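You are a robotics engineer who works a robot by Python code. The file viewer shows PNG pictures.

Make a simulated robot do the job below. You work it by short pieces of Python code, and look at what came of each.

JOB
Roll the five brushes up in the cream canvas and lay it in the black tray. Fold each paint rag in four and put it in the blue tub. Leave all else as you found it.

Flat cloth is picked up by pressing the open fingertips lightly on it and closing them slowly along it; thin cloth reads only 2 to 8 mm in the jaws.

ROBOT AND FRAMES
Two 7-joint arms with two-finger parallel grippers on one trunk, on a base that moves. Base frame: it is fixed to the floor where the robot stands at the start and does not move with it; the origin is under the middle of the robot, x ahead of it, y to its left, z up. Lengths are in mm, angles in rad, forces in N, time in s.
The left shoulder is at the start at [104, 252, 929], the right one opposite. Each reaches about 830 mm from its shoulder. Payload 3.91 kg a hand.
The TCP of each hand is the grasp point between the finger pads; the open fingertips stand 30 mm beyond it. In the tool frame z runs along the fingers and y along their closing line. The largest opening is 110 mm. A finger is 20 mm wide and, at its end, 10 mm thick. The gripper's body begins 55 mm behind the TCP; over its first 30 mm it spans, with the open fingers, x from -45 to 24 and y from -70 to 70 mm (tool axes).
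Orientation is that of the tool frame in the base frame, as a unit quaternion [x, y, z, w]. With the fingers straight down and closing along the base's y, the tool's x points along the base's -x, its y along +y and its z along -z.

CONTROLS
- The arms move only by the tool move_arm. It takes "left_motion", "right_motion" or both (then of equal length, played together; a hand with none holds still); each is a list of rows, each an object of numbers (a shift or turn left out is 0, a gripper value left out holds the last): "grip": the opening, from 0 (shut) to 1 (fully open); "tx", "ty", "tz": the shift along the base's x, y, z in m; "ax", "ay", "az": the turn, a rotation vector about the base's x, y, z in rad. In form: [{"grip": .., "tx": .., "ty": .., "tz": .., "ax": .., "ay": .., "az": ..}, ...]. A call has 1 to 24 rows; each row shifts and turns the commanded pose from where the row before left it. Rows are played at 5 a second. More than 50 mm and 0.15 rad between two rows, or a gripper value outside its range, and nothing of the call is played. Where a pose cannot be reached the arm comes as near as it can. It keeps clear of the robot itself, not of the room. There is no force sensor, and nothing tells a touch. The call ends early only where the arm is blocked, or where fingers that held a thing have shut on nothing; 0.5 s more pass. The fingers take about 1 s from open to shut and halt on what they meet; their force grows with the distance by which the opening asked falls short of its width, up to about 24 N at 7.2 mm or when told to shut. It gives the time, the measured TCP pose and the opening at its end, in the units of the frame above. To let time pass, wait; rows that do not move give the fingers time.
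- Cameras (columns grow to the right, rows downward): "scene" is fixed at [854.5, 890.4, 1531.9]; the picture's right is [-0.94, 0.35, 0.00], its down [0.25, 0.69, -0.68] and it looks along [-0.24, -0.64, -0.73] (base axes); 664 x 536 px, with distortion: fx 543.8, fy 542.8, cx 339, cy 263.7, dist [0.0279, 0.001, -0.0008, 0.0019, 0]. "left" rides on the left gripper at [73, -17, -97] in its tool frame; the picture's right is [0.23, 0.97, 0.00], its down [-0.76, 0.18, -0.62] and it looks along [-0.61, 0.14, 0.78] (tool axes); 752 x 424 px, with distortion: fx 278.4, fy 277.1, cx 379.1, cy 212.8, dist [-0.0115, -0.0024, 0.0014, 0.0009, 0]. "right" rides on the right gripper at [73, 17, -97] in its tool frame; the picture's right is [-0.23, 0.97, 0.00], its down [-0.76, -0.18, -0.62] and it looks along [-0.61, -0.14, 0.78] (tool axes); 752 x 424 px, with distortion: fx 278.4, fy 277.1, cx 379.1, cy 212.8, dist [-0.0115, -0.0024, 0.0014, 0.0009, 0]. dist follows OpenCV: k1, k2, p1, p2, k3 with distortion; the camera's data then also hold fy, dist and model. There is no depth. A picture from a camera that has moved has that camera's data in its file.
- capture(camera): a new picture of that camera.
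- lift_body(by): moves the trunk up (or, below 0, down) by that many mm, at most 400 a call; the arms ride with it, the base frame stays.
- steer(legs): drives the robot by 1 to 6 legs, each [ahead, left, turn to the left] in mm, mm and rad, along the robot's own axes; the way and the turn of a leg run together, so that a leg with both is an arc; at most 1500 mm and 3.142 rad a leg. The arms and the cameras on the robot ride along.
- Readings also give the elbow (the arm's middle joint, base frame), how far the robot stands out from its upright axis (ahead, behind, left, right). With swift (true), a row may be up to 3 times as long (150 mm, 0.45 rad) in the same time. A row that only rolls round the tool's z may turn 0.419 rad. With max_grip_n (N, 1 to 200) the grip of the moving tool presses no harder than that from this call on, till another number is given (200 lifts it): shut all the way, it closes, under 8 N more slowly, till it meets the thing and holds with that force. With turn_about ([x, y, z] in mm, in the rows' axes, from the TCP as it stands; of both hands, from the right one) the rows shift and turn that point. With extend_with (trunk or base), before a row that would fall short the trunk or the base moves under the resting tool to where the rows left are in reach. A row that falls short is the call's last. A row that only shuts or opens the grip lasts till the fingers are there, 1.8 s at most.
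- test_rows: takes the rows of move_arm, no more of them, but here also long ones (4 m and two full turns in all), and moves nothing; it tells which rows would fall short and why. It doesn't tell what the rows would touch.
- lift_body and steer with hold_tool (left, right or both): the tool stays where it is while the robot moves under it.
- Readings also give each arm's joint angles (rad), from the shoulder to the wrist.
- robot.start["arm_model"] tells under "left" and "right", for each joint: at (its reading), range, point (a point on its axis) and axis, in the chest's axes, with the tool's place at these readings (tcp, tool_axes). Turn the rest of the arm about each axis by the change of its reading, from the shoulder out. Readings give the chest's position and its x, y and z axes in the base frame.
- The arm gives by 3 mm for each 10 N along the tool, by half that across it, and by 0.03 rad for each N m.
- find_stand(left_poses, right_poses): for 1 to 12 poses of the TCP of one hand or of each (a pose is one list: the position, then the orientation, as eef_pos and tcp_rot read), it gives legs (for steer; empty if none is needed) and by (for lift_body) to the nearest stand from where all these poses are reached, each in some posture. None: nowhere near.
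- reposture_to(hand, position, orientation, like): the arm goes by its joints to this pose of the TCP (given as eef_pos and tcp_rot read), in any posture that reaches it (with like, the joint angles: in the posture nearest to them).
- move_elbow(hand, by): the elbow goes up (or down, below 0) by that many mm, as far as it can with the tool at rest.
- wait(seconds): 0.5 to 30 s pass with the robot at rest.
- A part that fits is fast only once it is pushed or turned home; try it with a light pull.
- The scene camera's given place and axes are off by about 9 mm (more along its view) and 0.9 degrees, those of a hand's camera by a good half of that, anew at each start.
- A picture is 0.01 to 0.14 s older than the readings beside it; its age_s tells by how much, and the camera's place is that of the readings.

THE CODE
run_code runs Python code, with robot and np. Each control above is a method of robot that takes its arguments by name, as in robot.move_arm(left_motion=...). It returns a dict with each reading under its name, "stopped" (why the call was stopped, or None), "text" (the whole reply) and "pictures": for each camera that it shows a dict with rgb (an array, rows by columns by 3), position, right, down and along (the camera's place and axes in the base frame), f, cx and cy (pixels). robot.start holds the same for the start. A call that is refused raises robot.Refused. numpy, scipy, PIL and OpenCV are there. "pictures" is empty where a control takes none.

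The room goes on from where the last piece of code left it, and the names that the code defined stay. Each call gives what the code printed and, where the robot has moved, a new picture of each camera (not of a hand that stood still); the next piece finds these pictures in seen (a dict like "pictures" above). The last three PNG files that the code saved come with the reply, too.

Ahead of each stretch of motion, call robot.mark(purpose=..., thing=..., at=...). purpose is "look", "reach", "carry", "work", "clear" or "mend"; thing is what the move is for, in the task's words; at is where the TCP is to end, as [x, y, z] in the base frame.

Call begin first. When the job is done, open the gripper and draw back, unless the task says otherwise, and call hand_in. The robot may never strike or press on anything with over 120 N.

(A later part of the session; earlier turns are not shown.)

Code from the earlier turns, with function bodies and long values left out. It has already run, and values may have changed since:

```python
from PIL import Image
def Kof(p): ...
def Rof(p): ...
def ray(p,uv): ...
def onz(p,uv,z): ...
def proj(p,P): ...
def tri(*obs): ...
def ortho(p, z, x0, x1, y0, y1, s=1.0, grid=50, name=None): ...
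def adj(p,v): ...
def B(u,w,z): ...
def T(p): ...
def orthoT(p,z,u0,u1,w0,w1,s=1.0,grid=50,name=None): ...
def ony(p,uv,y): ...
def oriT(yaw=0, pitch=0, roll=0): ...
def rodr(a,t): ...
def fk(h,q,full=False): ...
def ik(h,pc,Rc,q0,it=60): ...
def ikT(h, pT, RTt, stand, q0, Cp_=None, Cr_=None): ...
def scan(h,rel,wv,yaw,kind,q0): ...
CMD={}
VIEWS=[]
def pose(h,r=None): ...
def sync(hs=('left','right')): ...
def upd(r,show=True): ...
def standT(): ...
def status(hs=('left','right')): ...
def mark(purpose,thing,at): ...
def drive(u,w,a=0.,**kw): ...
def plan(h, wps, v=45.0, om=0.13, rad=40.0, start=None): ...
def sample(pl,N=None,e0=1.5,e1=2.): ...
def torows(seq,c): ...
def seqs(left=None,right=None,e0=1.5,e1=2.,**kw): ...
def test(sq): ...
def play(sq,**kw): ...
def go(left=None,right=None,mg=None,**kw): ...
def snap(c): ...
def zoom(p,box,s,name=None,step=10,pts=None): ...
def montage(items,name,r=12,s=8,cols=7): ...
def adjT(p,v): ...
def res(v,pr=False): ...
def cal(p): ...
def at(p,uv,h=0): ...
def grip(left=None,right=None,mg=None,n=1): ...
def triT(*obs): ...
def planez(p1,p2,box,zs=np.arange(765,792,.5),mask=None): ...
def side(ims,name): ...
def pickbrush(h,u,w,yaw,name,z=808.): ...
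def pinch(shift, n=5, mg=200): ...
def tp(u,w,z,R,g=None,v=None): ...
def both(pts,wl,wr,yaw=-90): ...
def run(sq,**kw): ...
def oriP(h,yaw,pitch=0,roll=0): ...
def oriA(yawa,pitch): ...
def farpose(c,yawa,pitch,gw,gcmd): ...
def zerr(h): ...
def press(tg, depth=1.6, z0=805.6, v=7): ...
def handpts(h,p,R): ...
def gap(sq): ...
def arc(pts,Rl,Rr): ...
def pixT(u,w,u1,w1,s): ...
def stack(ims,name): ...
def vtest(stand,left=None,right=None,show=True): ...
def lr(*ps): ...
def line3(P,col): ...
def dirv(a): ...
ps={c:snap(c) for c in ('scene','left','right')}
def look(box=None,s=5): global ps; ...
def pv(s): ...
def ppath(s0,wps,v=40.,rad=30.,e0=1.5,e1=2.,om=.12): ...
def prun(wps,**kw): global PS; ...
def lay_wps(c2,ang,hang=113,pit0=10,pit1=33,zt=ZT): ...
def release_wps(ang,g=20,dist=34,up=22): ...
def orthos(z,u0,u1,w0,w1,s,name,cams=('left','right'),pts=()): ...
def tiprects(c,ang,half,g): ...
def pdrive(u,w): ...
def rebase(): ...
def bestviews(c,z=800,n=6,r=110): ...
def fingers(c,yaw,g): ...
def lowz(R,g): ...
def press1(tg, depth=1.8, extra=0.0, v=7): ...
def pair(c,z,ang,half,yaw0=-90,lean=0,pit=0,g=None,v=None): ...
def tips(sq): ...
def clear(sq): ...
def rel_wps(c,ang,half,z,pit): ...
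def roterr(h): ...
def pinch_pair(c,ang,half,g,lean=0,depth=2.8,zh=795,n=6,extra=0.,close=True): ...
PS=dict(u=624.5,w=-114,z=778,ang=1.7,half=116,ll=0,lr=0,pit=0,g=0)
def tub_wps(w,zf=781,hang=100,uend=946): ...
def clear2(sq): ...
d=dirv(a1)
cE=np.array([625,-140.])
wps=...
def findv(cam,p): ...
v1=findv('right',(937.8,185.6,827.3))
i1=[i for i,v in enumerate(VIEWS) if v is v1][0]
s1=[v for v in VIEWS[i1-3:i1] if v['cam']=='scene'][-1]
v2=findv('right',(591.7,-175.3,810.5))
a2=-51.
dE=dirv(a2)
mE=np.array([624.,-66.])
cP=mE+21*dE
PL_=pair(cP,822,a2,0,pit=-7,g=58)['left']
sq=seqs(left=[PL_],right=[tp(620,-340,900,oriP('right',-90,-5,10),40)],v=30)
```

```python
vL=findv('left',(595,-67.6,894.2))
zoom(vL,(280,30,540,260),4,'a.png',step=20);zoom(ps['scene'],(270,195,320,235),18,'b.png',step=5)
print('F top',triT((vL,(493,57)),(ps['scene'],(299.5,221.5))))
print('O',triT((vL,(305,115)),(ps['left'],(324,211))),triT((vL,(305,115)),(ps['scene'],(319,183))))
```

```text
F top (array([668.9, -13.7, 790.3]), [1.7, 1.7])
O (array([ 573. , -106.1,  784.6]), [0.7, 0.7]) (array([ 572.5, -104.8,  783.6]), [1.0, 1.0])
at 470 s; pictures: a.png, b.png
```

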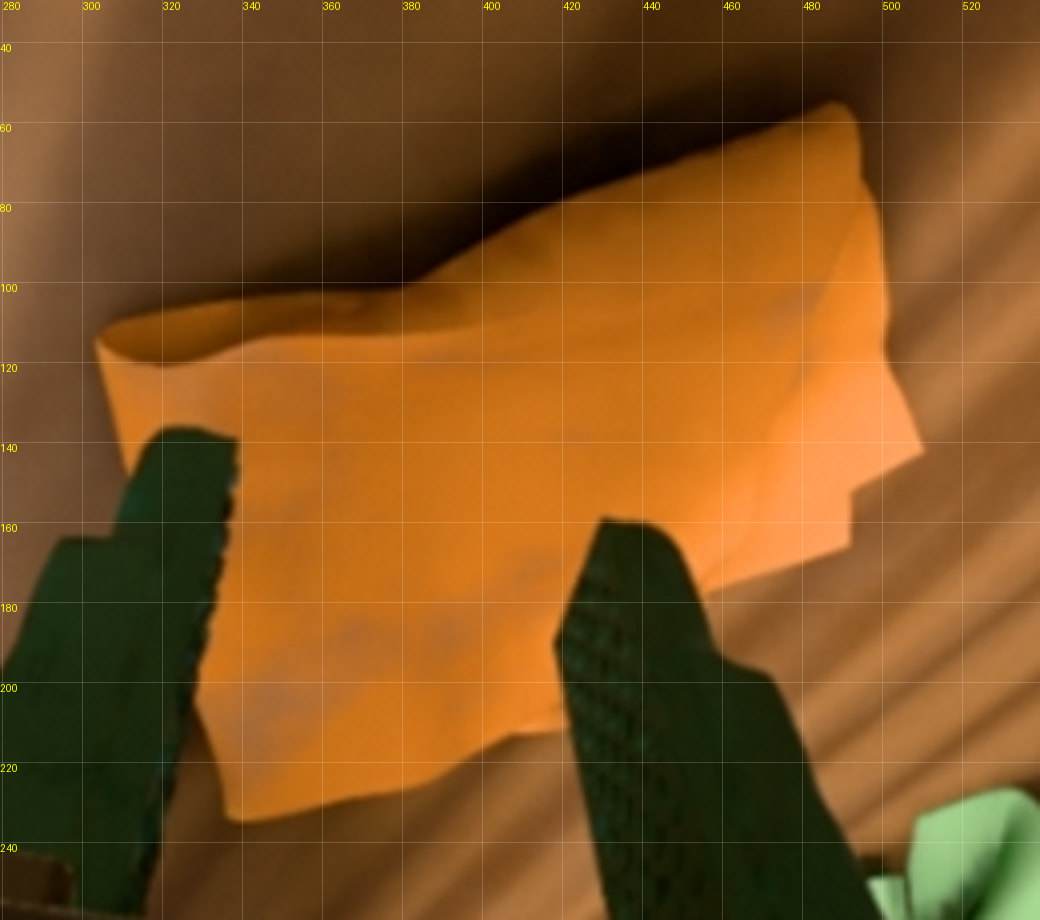

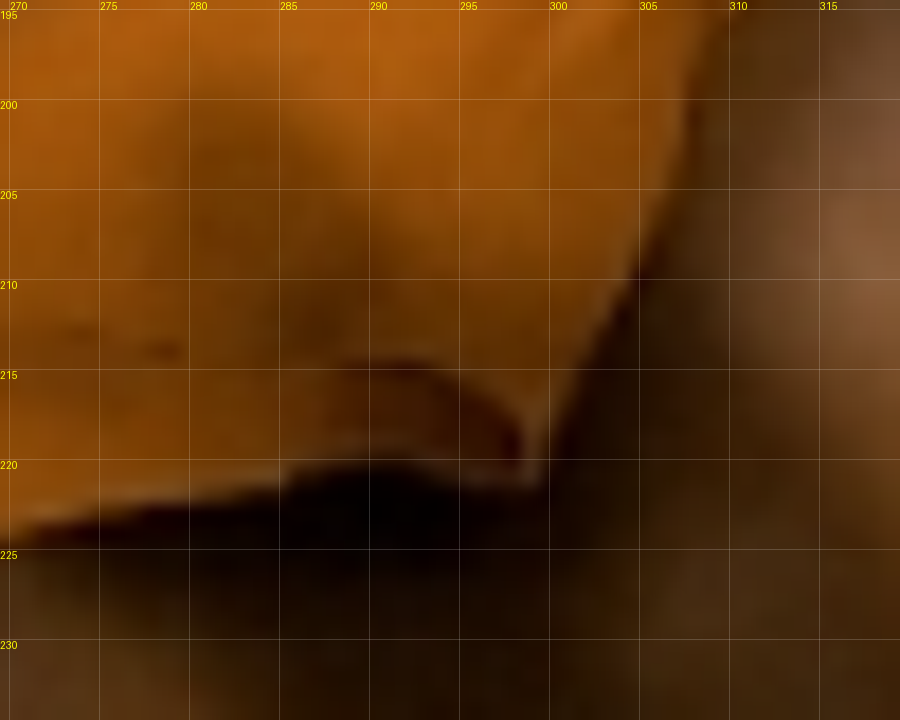

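```python
look()
Image.fromarray(ps['scene']['rgb']).resize((1328,1072),Image.BICUBIC).save('a.png')
stack([Image.fromarray(ps[c]['rgb']).resize((1128,636),Image.BICUBIC) for c in ('left','right')],'b.png')
orthos(783,520,820,-270,50,2.5,'c.png',cams=('left','right'))
status()
```

```text
left at [635.  -81.2 852. ] err [-0.1 -1.5  0.2] rot err [-0.     0.001  0.003] w 57.7 q [ 2.36  0.33 -1.34  1.88  1.67 -1.7  -0.89] elb [595. 234. 968.]
right at [ 617.5 -345.2  929.3] err [ 0.1 -0.  -0.1] rot err [ 0.01   0.001 -0.003] w 39.3 q [ 2.51  1.04 -1.24  2.08 -1.17  1.77 -0.41] elb [ 462. -623.  986.]
t 469.9 stand [ 168.781 -100.796    0.008] chest [259.6 -99.1 942.1]
at 470 s; pictures: a.png, b.png, c.png
```

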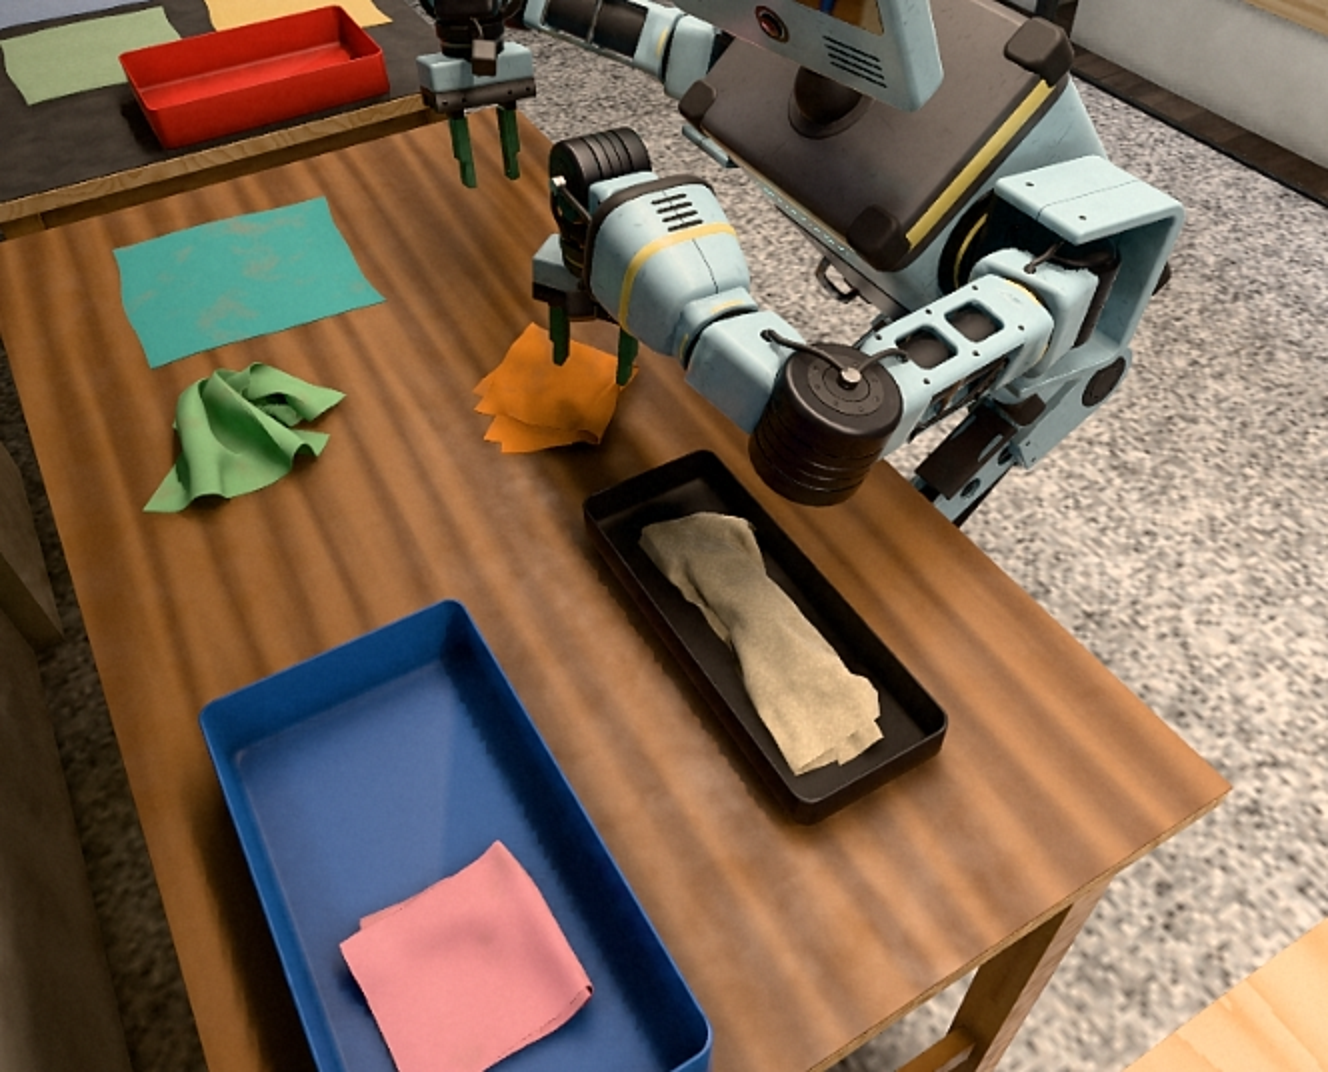

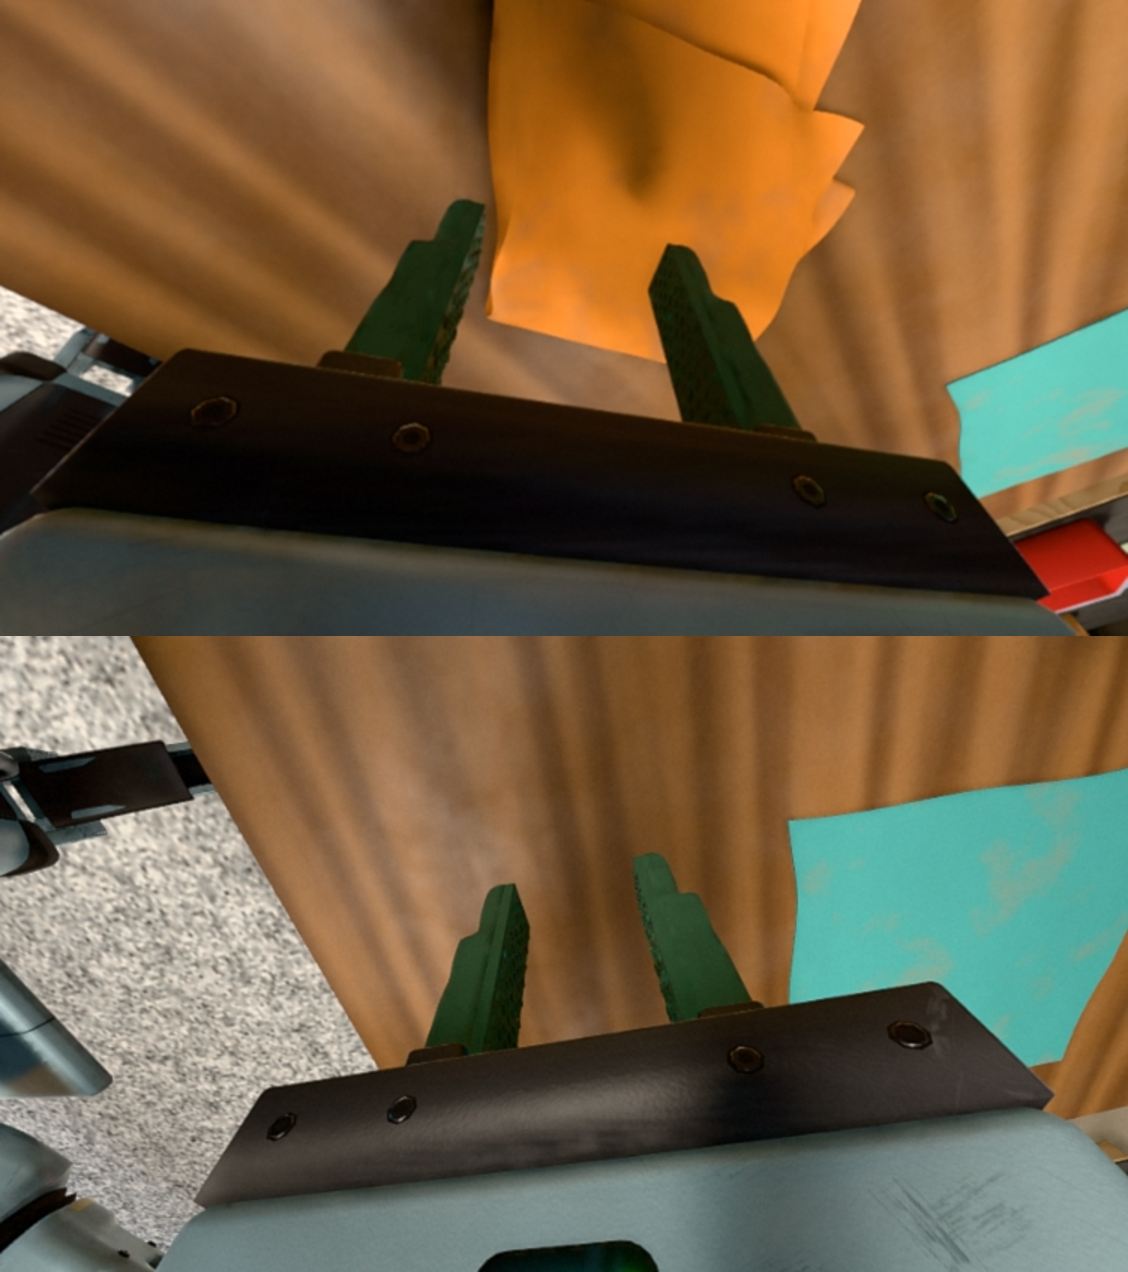

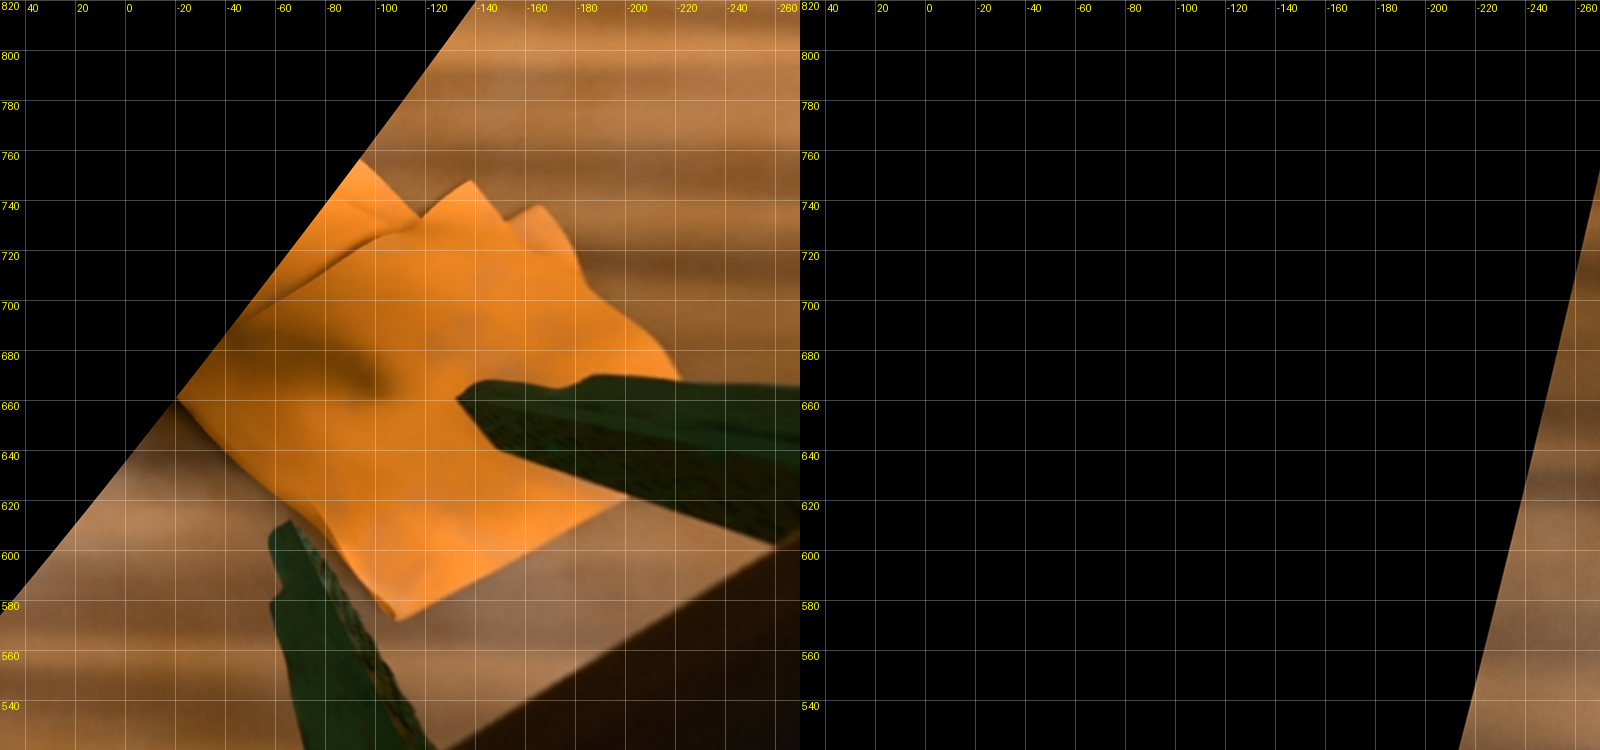

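```python
Ft=np.array([669,-14.]);O=np.array([573,-106.])
yawR=41
e=dirv(yawR);n_=dirv(yawR-90)
gR=44
cR=Ft-14*e+(30-gR/2-3)*n_
print(cR)
RR=oriP('right',yawR)
L=[(np.array([700,-10,890.]),None,50),(np.array([765,95,905.]),oriP('left',-141,-5),50)]
Rw=[(np.array([615,-250,925.]),oriP('right',-50),gR),tp(cR[0]-25,cR[1]-30,860,oriP('right',yawR-12),gR),tp(cR[0],cR[1],818,RR,gR)]
sq=seqs(left=L,right=Rw)
print(len(sq['left']),gap(sq),clear(sq),test(sq))
# the swing
sw=[tp(cR[0],cR[1],786,RR,gR),tp(645,-48,835,oriP('right',yawR-10)),tp(620,-95,875,oriP('right',-20)),tp(590,-140,878,oriP('right',-80)),tp(535,-168,860,oriP('right',-141))]
print(test({'right':[[w[0],w[1],30.] for w in Rw+sw]}))
orthos(788,600,780,-120,40,5,'c.png',cams=('left',),pts=fingers(cR,yawR,gR))
```

```text
[661.714 -26.958]
20 53 {'table': 123, 'tray': 86, 'tub': 153} every row is in reach
right hand would fall short: row 2, 3, 4, 5, 6, 7, 8 (row 2: the arm would meet the other arm; short by 113.0 mm and 0.803 rad; another posture of the arm reaches the last pose; with extend_with the robot looks for a place from which the rows are in reach)
at 470 s; pictures: scene, c.png
```

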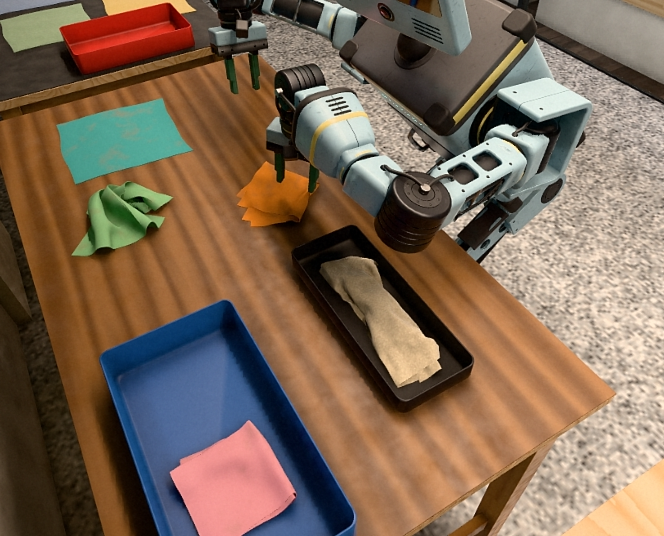

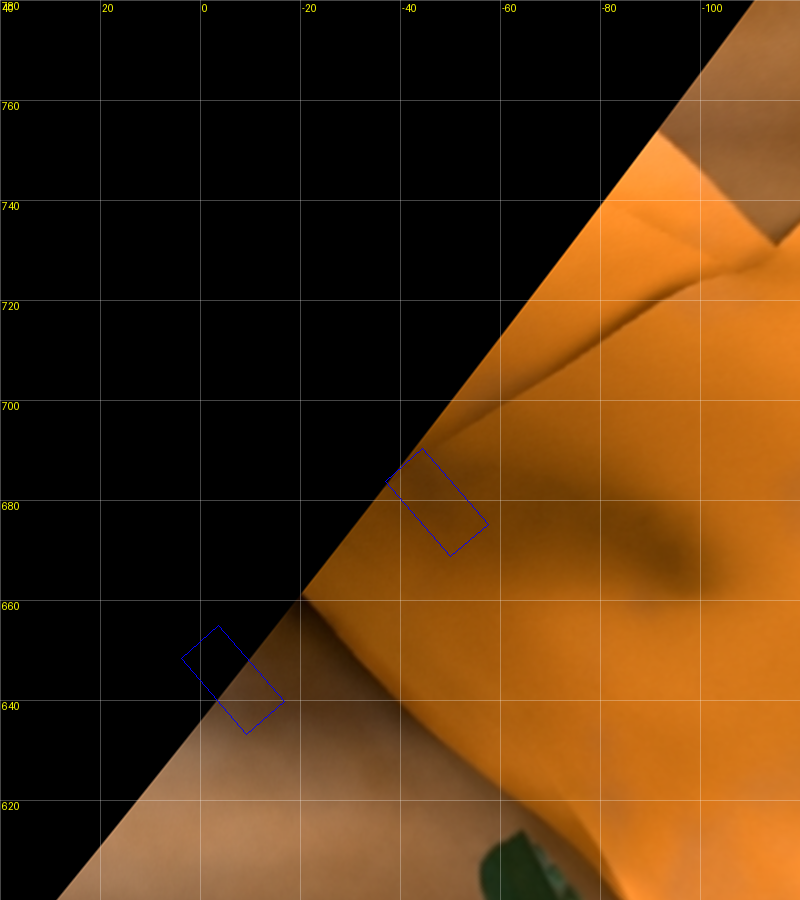

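```python
allR=Rw+sw
allL=[L[0],L[1]]+[L[1]]*(len(allR)-2)
allL=[(w[0],w[1] if w[1] is not None else CMD['left'][1],50.) for w in allL]
print(test({'right':[[w[0],w[1],30.] for w in allR],'left':[list(w) for w in allL]}))
```

```text
every row is in reach
at 470 s; pictures: scene
```

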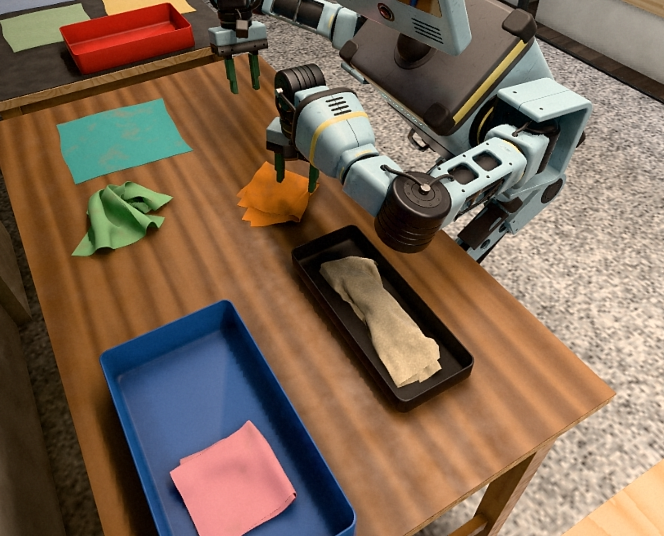

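```python
mark('mend','orange paint rag',(cR[0],cR[1],848))
run(sq);status()
look()
stack([Image.fromarray(ps[c]['rgb']).resize((1128,636),Image.BICUBIC) for c in ('left','right')],'b.png')
orthos(788,600,780,-140,40,4.4,'c.png',cams=('left','right'),pts=fingers(cR,yawR,gR))
```

```text
left at [765.1  93.9 904.3] err [ 0.1 -1.1 -0.7] rot err [-0.003 -0.     0.002] w 51.7 q [ 2.47  0.59 -1.39  1.51  1.66 -1.83 -1.52] elb [558. 315. 996.]
right at [661.8 -25.6 847.8] err [ 0.1  1.3 -0.2] rot err [-0.003  0.002 -0.005] w 42.3 q [ 2.45  0.02 -1.47  1.46 -1.39  1.7  -2.38] elb [ 603. -325.  995.]
t 474.4 stand [ 168.781 -100.796    0.008] chest [259.4 -99.  942.6]
at 474 s; pictures: scene, right, left, b.png, c.png
```

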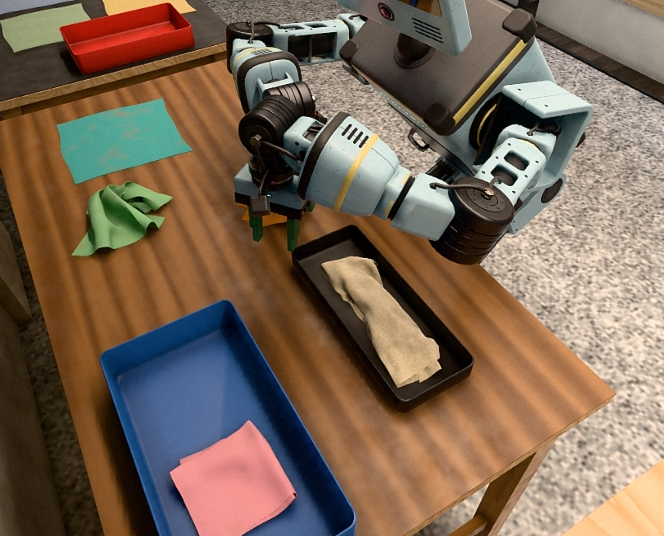

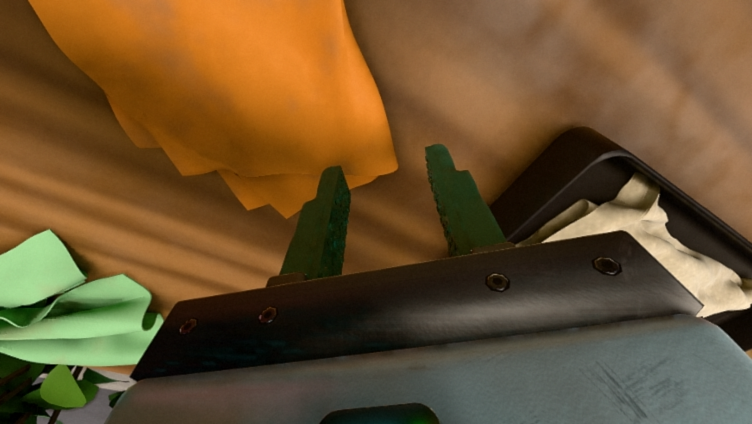

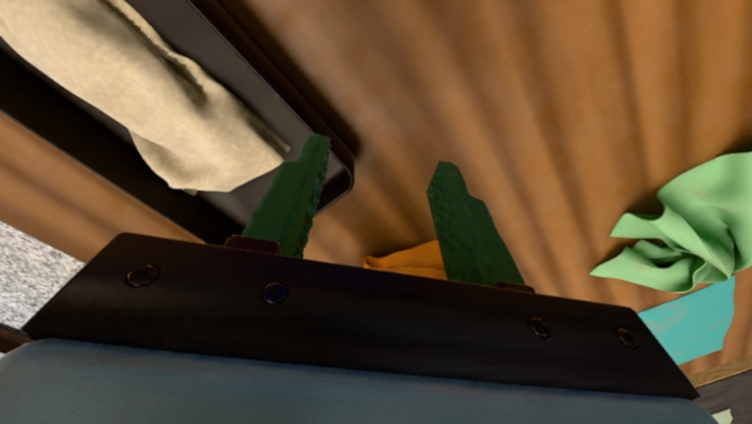

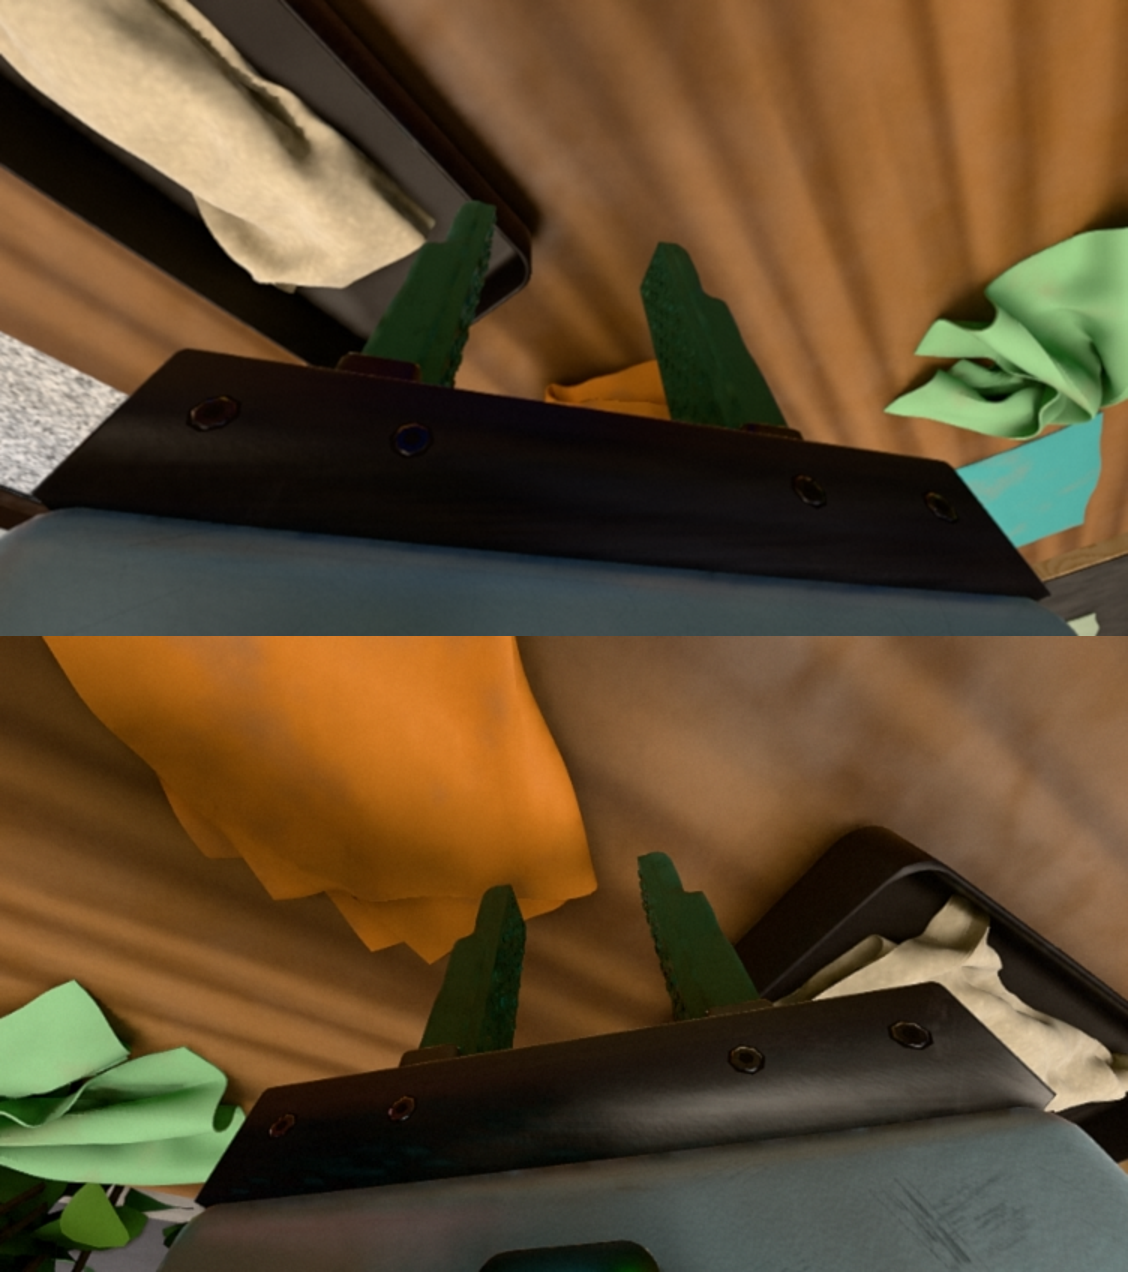

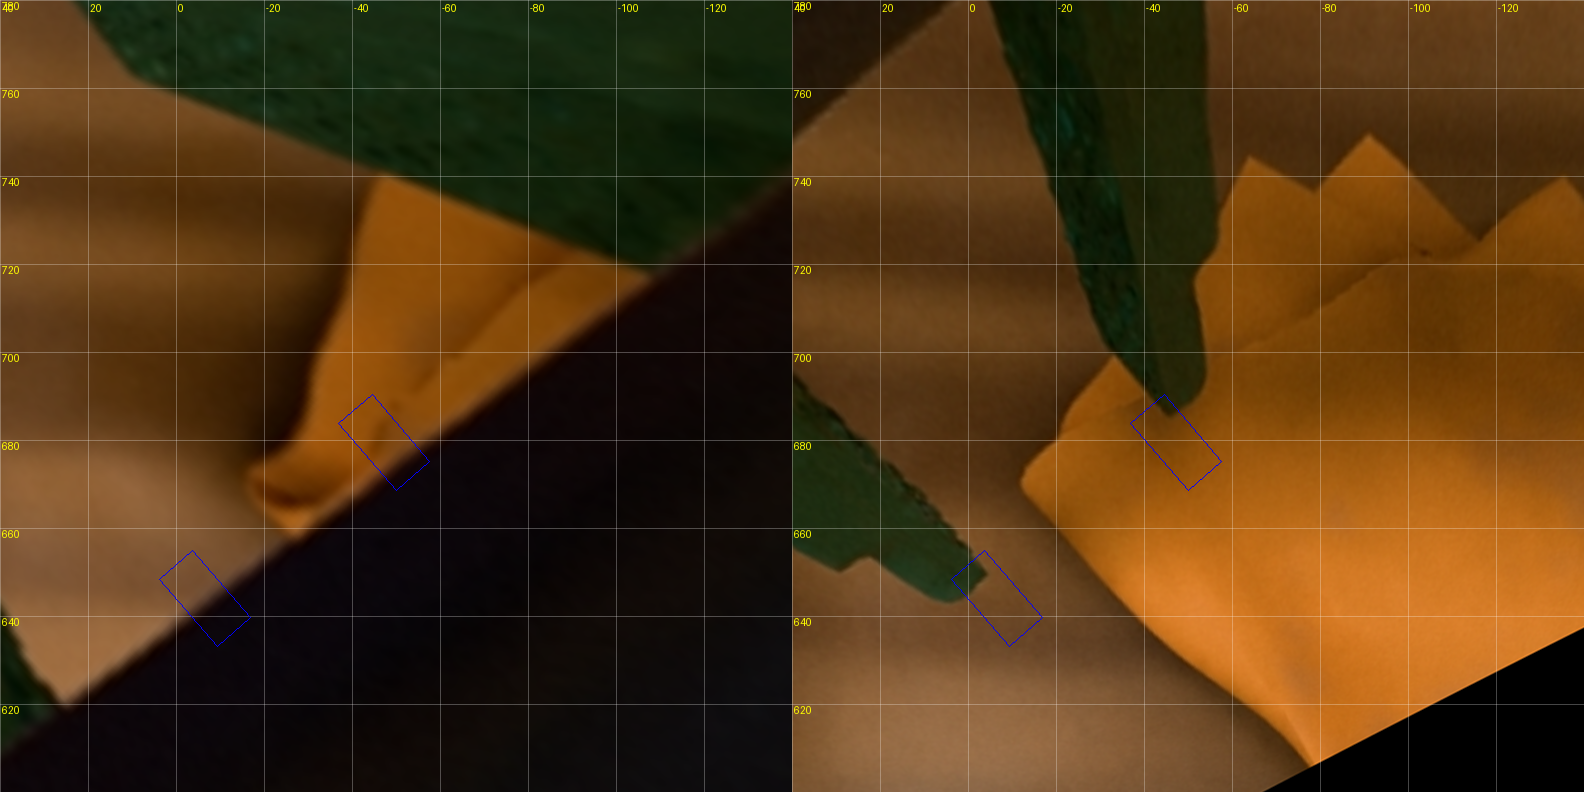

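```python
cR2=cR-4*e
mark('mend','orange paint rag',(cR2[0],cR2[1],814))
run(seqs(right=[tp(cR2[0],cR2[1],800,RR,gR,20),tp(cR2[0],cR2[1],784,RR,gR,9)],rad=6))
print(zerr('right'))
pinch({'right':(0,0,0)},n=5);status(('right',))
look()
side([zoom(ps['right'],(230,60,530,280),2.6,step=0),zoom(ps['left'],(280,130,580,350),2.6,step=0)],'b.png')
```

```text
-0.09995430739866151
right at [658.9 -28.8 814.1] err [0.2 0.7 0.1] rot err [-0.004  0.004 -0.005] w 9.0 q [ 2.4   0.04 -1.51  1.52 -1.44  1.65 -2.36] elb [ 607. -331.  977.]
t 482.7 stand [ 168.781 -100.796    0.008] chest [259.4 -99.1 942.6]
at 483 s; pictures: scene, right, b.png
```

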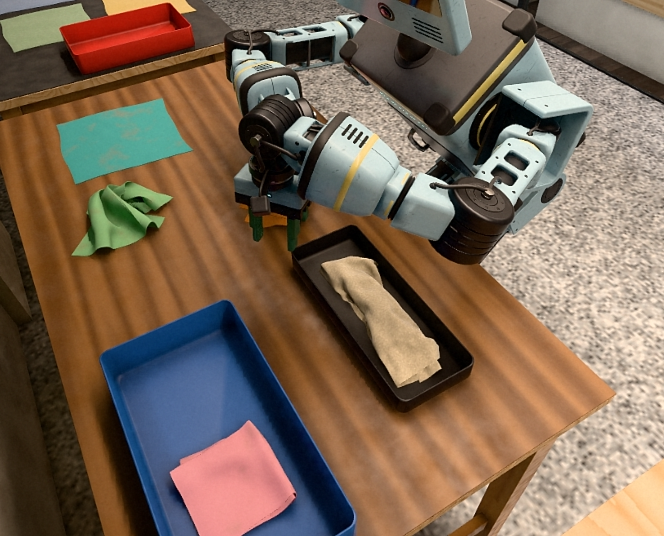

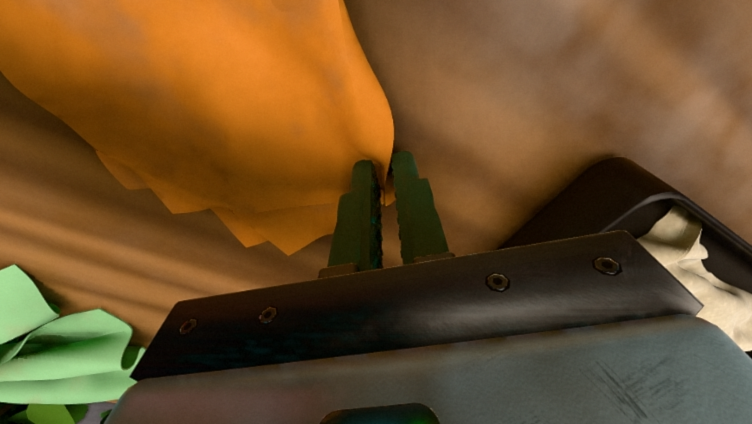

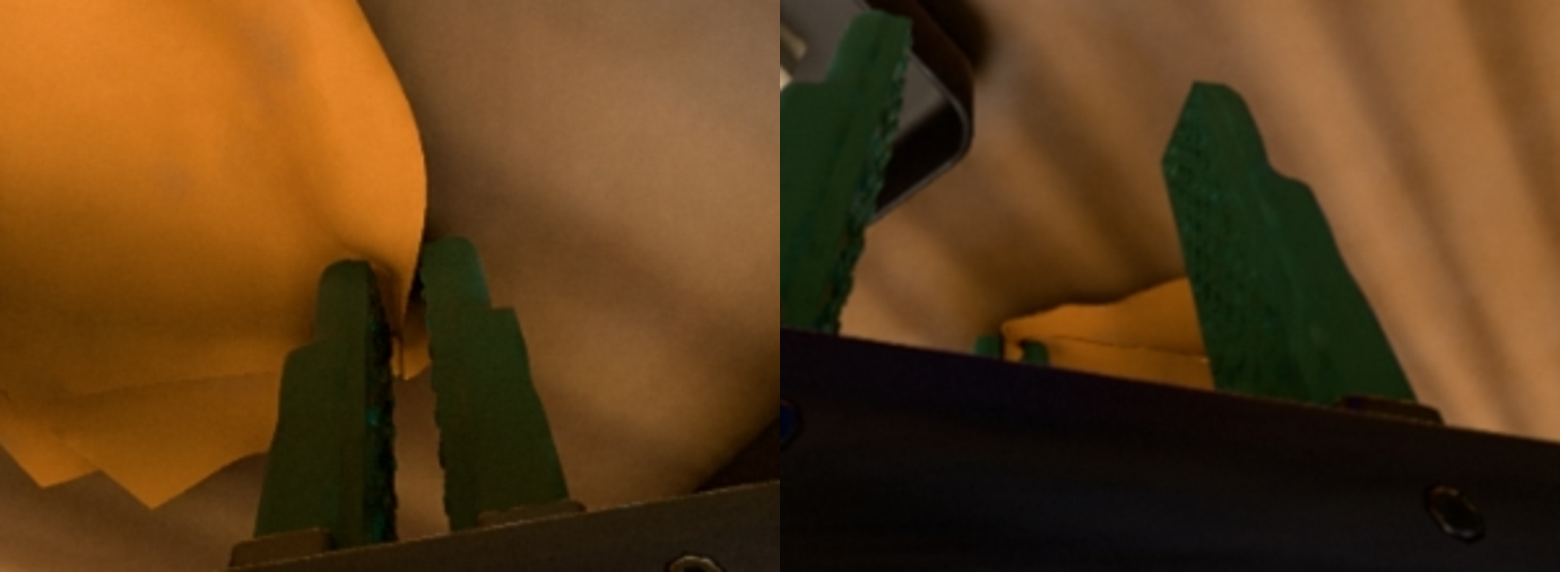

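```python
mark('mend','orange paint rag',(630,-72,890))
run(seqs(right=[tp(652,-37,815,RR,0,18),tp(632,-70,860,oriP('right',yawR-28),0,28)],rad=15))
status(('right',))
look((200,130,360,270),6)
stack([Image.fromarray(ps[c]['rgb']).resize((1128,636),Image.BICUBIC) for c in ('left','right')],'b.png')
```

```text
right at [631.7 -69.4 890. ] err [-0.3  0.6  0. ] rot err [-0.     0.004 -0.001] w 2.7 q [ 2.54  0.15 -1.44  1.65 -1.27  1.72 -1.82] elb [ 595. -370. 1026.]
t 484.7 stand [ 168.781 -100.796    0.008] chest [259.5 -99.2 942.2]
at 485 s; pictures: scene, right, a.png, b.png
```

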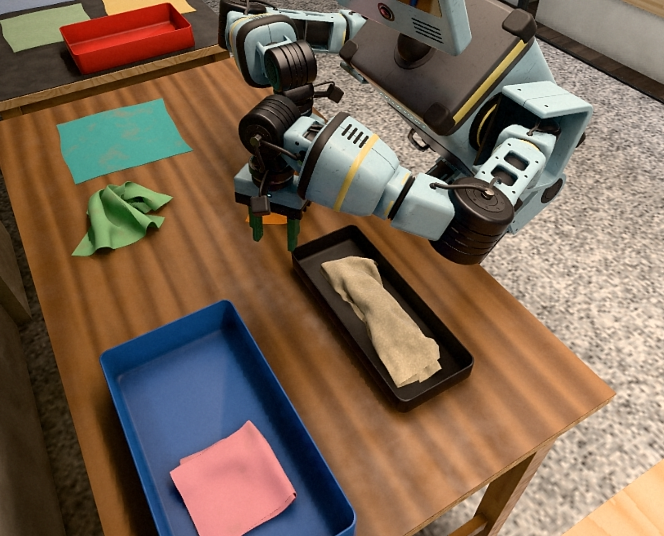

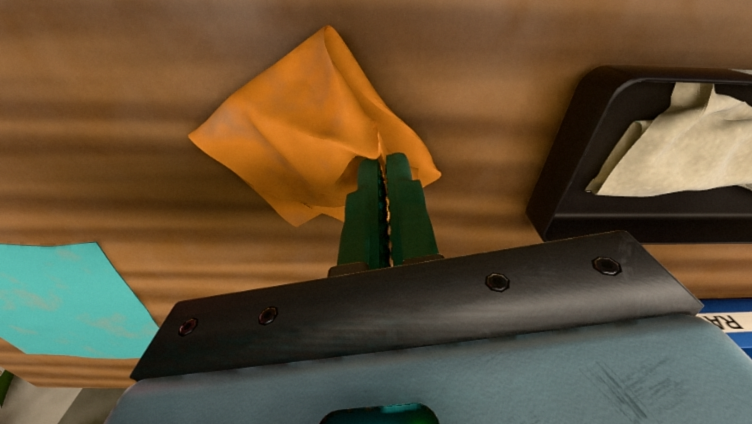

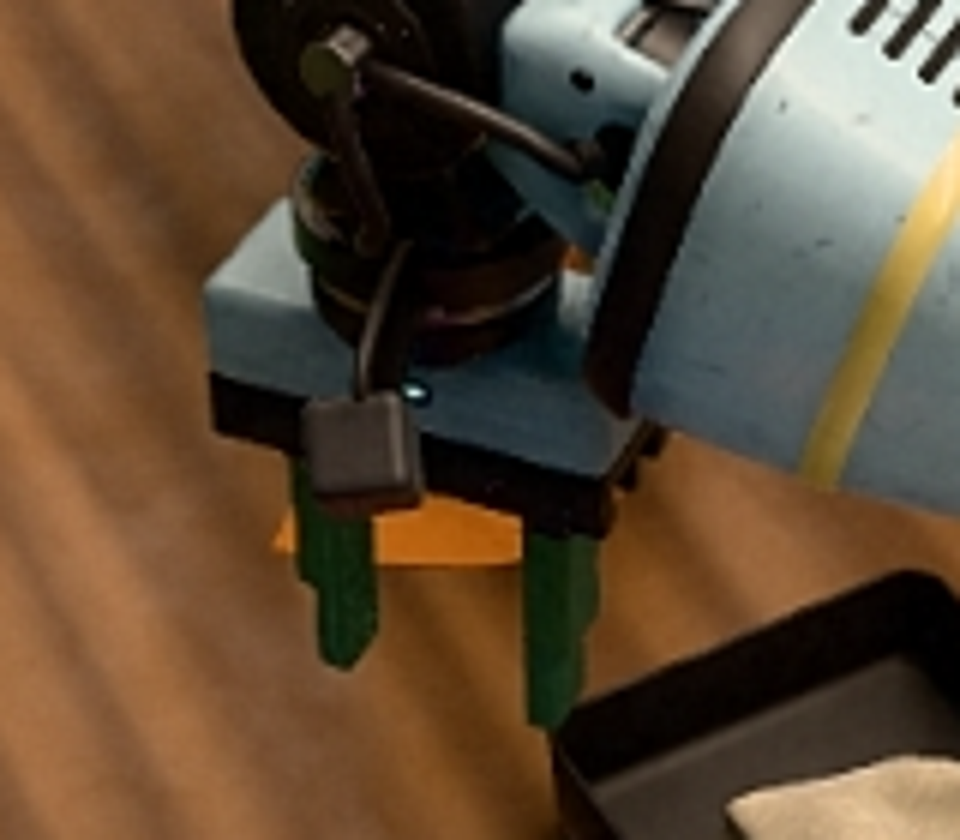

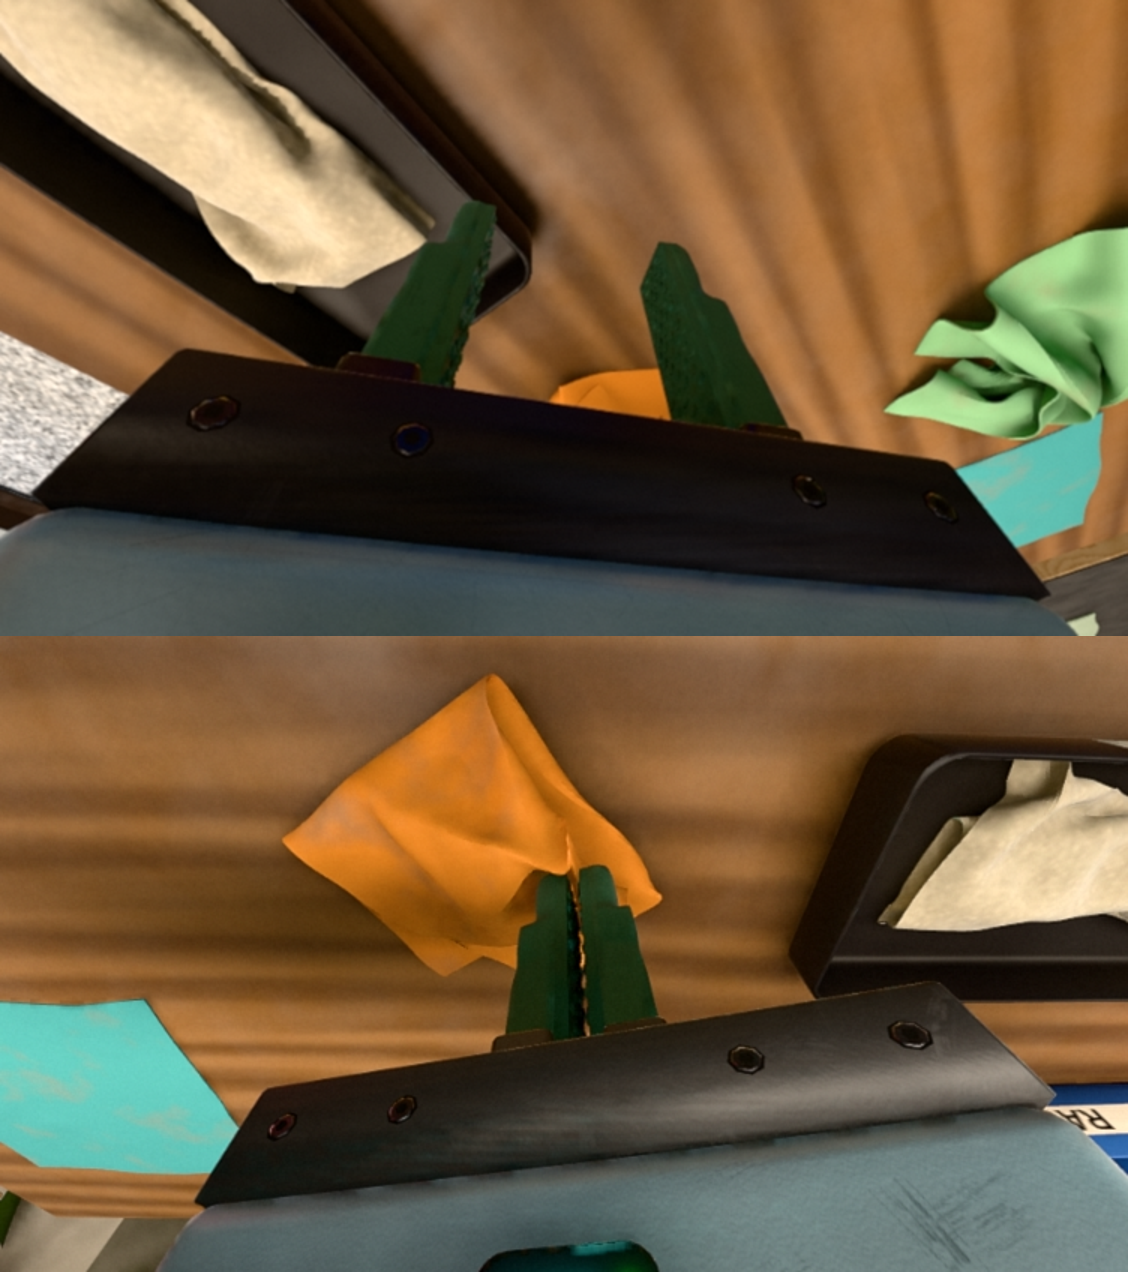

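```python
p=ps['right']
for uv in [(441,175),(328,26),(189,136),(297,226)]: print(uv,at(p,uv,5),at(p,uv,12))
orthos(784,520,800,-260,30,2.8,'c.png',cams=('right','left'))
```

```text
(441, 175) [678.9 -19.2 782.4] [674.8 -21.  789.4]
(328, 26) [ 571.  -103.6  782.4] [ 570.6 -102.6  789.4]
(189, 136) [ 641.7 -220.2  782.4] [ 638.8 -215.2  789.4]
(297, 226) [ 735.2 -152.9  782.4] [ 729.2 -150.3  789.4]
at 485 s; pictures: c.png
```

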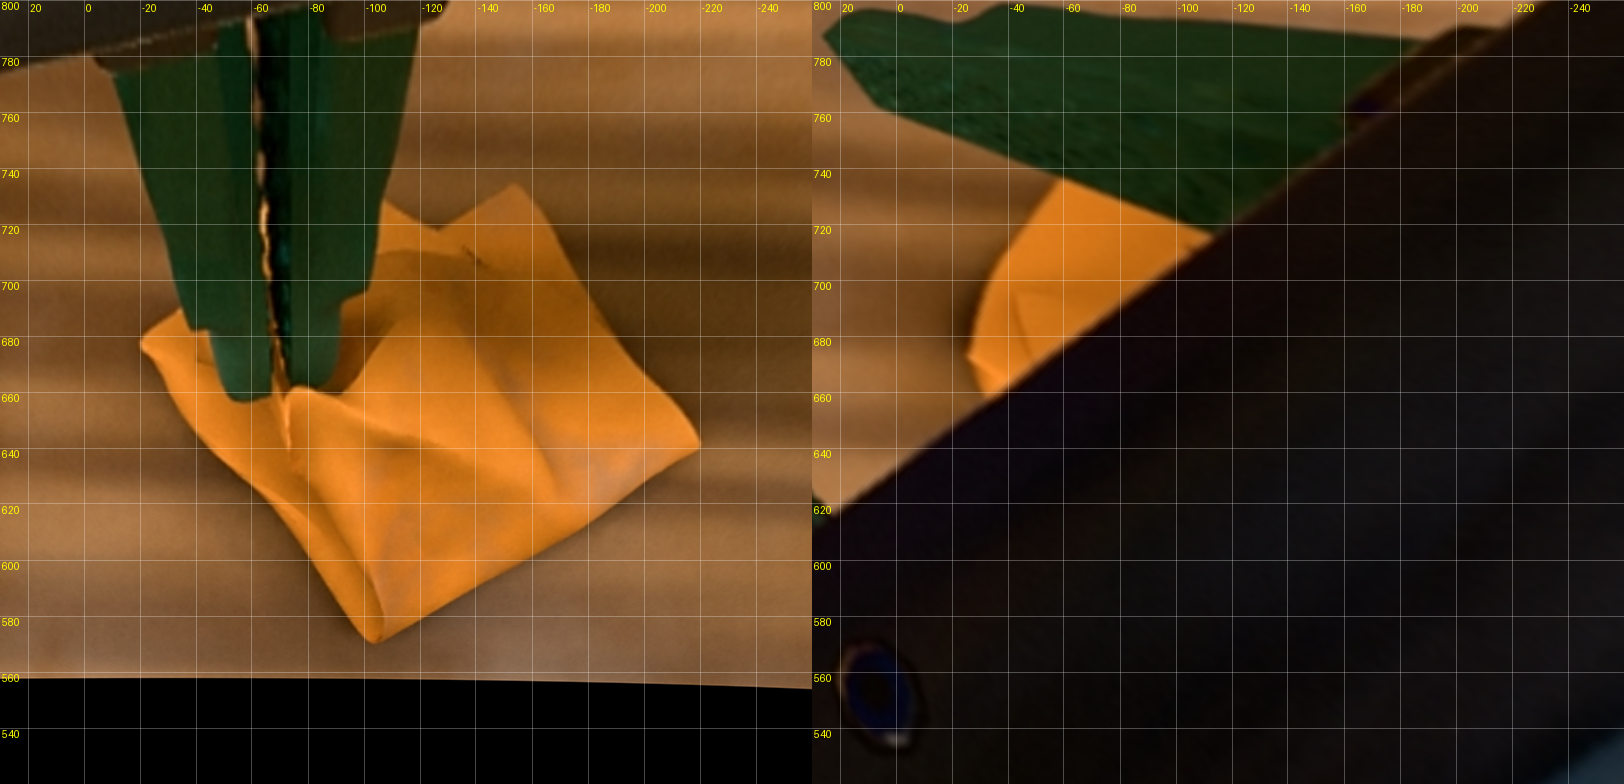

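```python
Rw=[tp(618,-100,874,oriP('right',-25),0),tp(590,-140,878,oriP('right',-80),0),tp(535,-168,860,oriP('right',-141),0)]
L=[(np.array([752,75,900.]),None,50),tp(676,-26,835,oriP('left',-141),46)]
sq=seqs(left=L,right=Rw,om=.14);print(len(sq['left']),gap(sq),clear(sq),test(sq))
```

```text
21 54 {'table': 142, 'tray': 107, 'tub': 154} every row is in reach
at 485 s; pictures: scene
```

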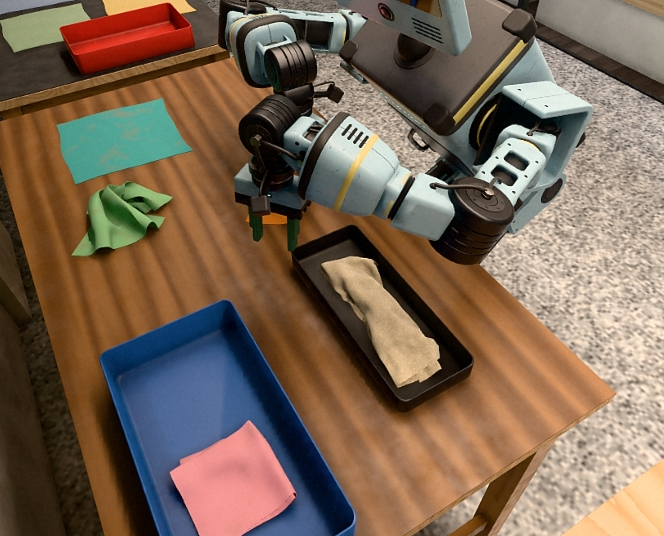

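```python
mark('mend','orange paint rag',(535,-168,890))
run(sq);status()
look((200,130,360,270),6)
stack([Image.fromarray(ps[c]['rgb']).resize((1128,636),Image.BICUBIC) for c in ('left','right')],'b.png')
orthos(784,520,800,-260,30,2.8,'c.png',cams=('left','right'))
```

```text
left at [675.7 -27.9 864.4] err [-0.5 -1.7 -0.6] rot err [-0.001  0.002  0.003] w 45.6 q [ 2.47  0.41 -1.46  1.73  1.8  -1.74 -1.11] elb [582. 259. 999.]
right at [ 534.8 -166.9  889.7] err [-0.3  1.1 -0.3] rot err [ 0.003 -0.002 -0.003] w 2.7 q [ 2.67  0.47 -1.46  2.18 -1.1   1.6   1.06] elb [ 559. -475. 1058.]
t 489.4 stand [ 168.781 -100.796    0.008] chest [259.4 -98.8 942.9]
at 489 s; pictures: scene, right, left, a.png, b.png, c.png
```

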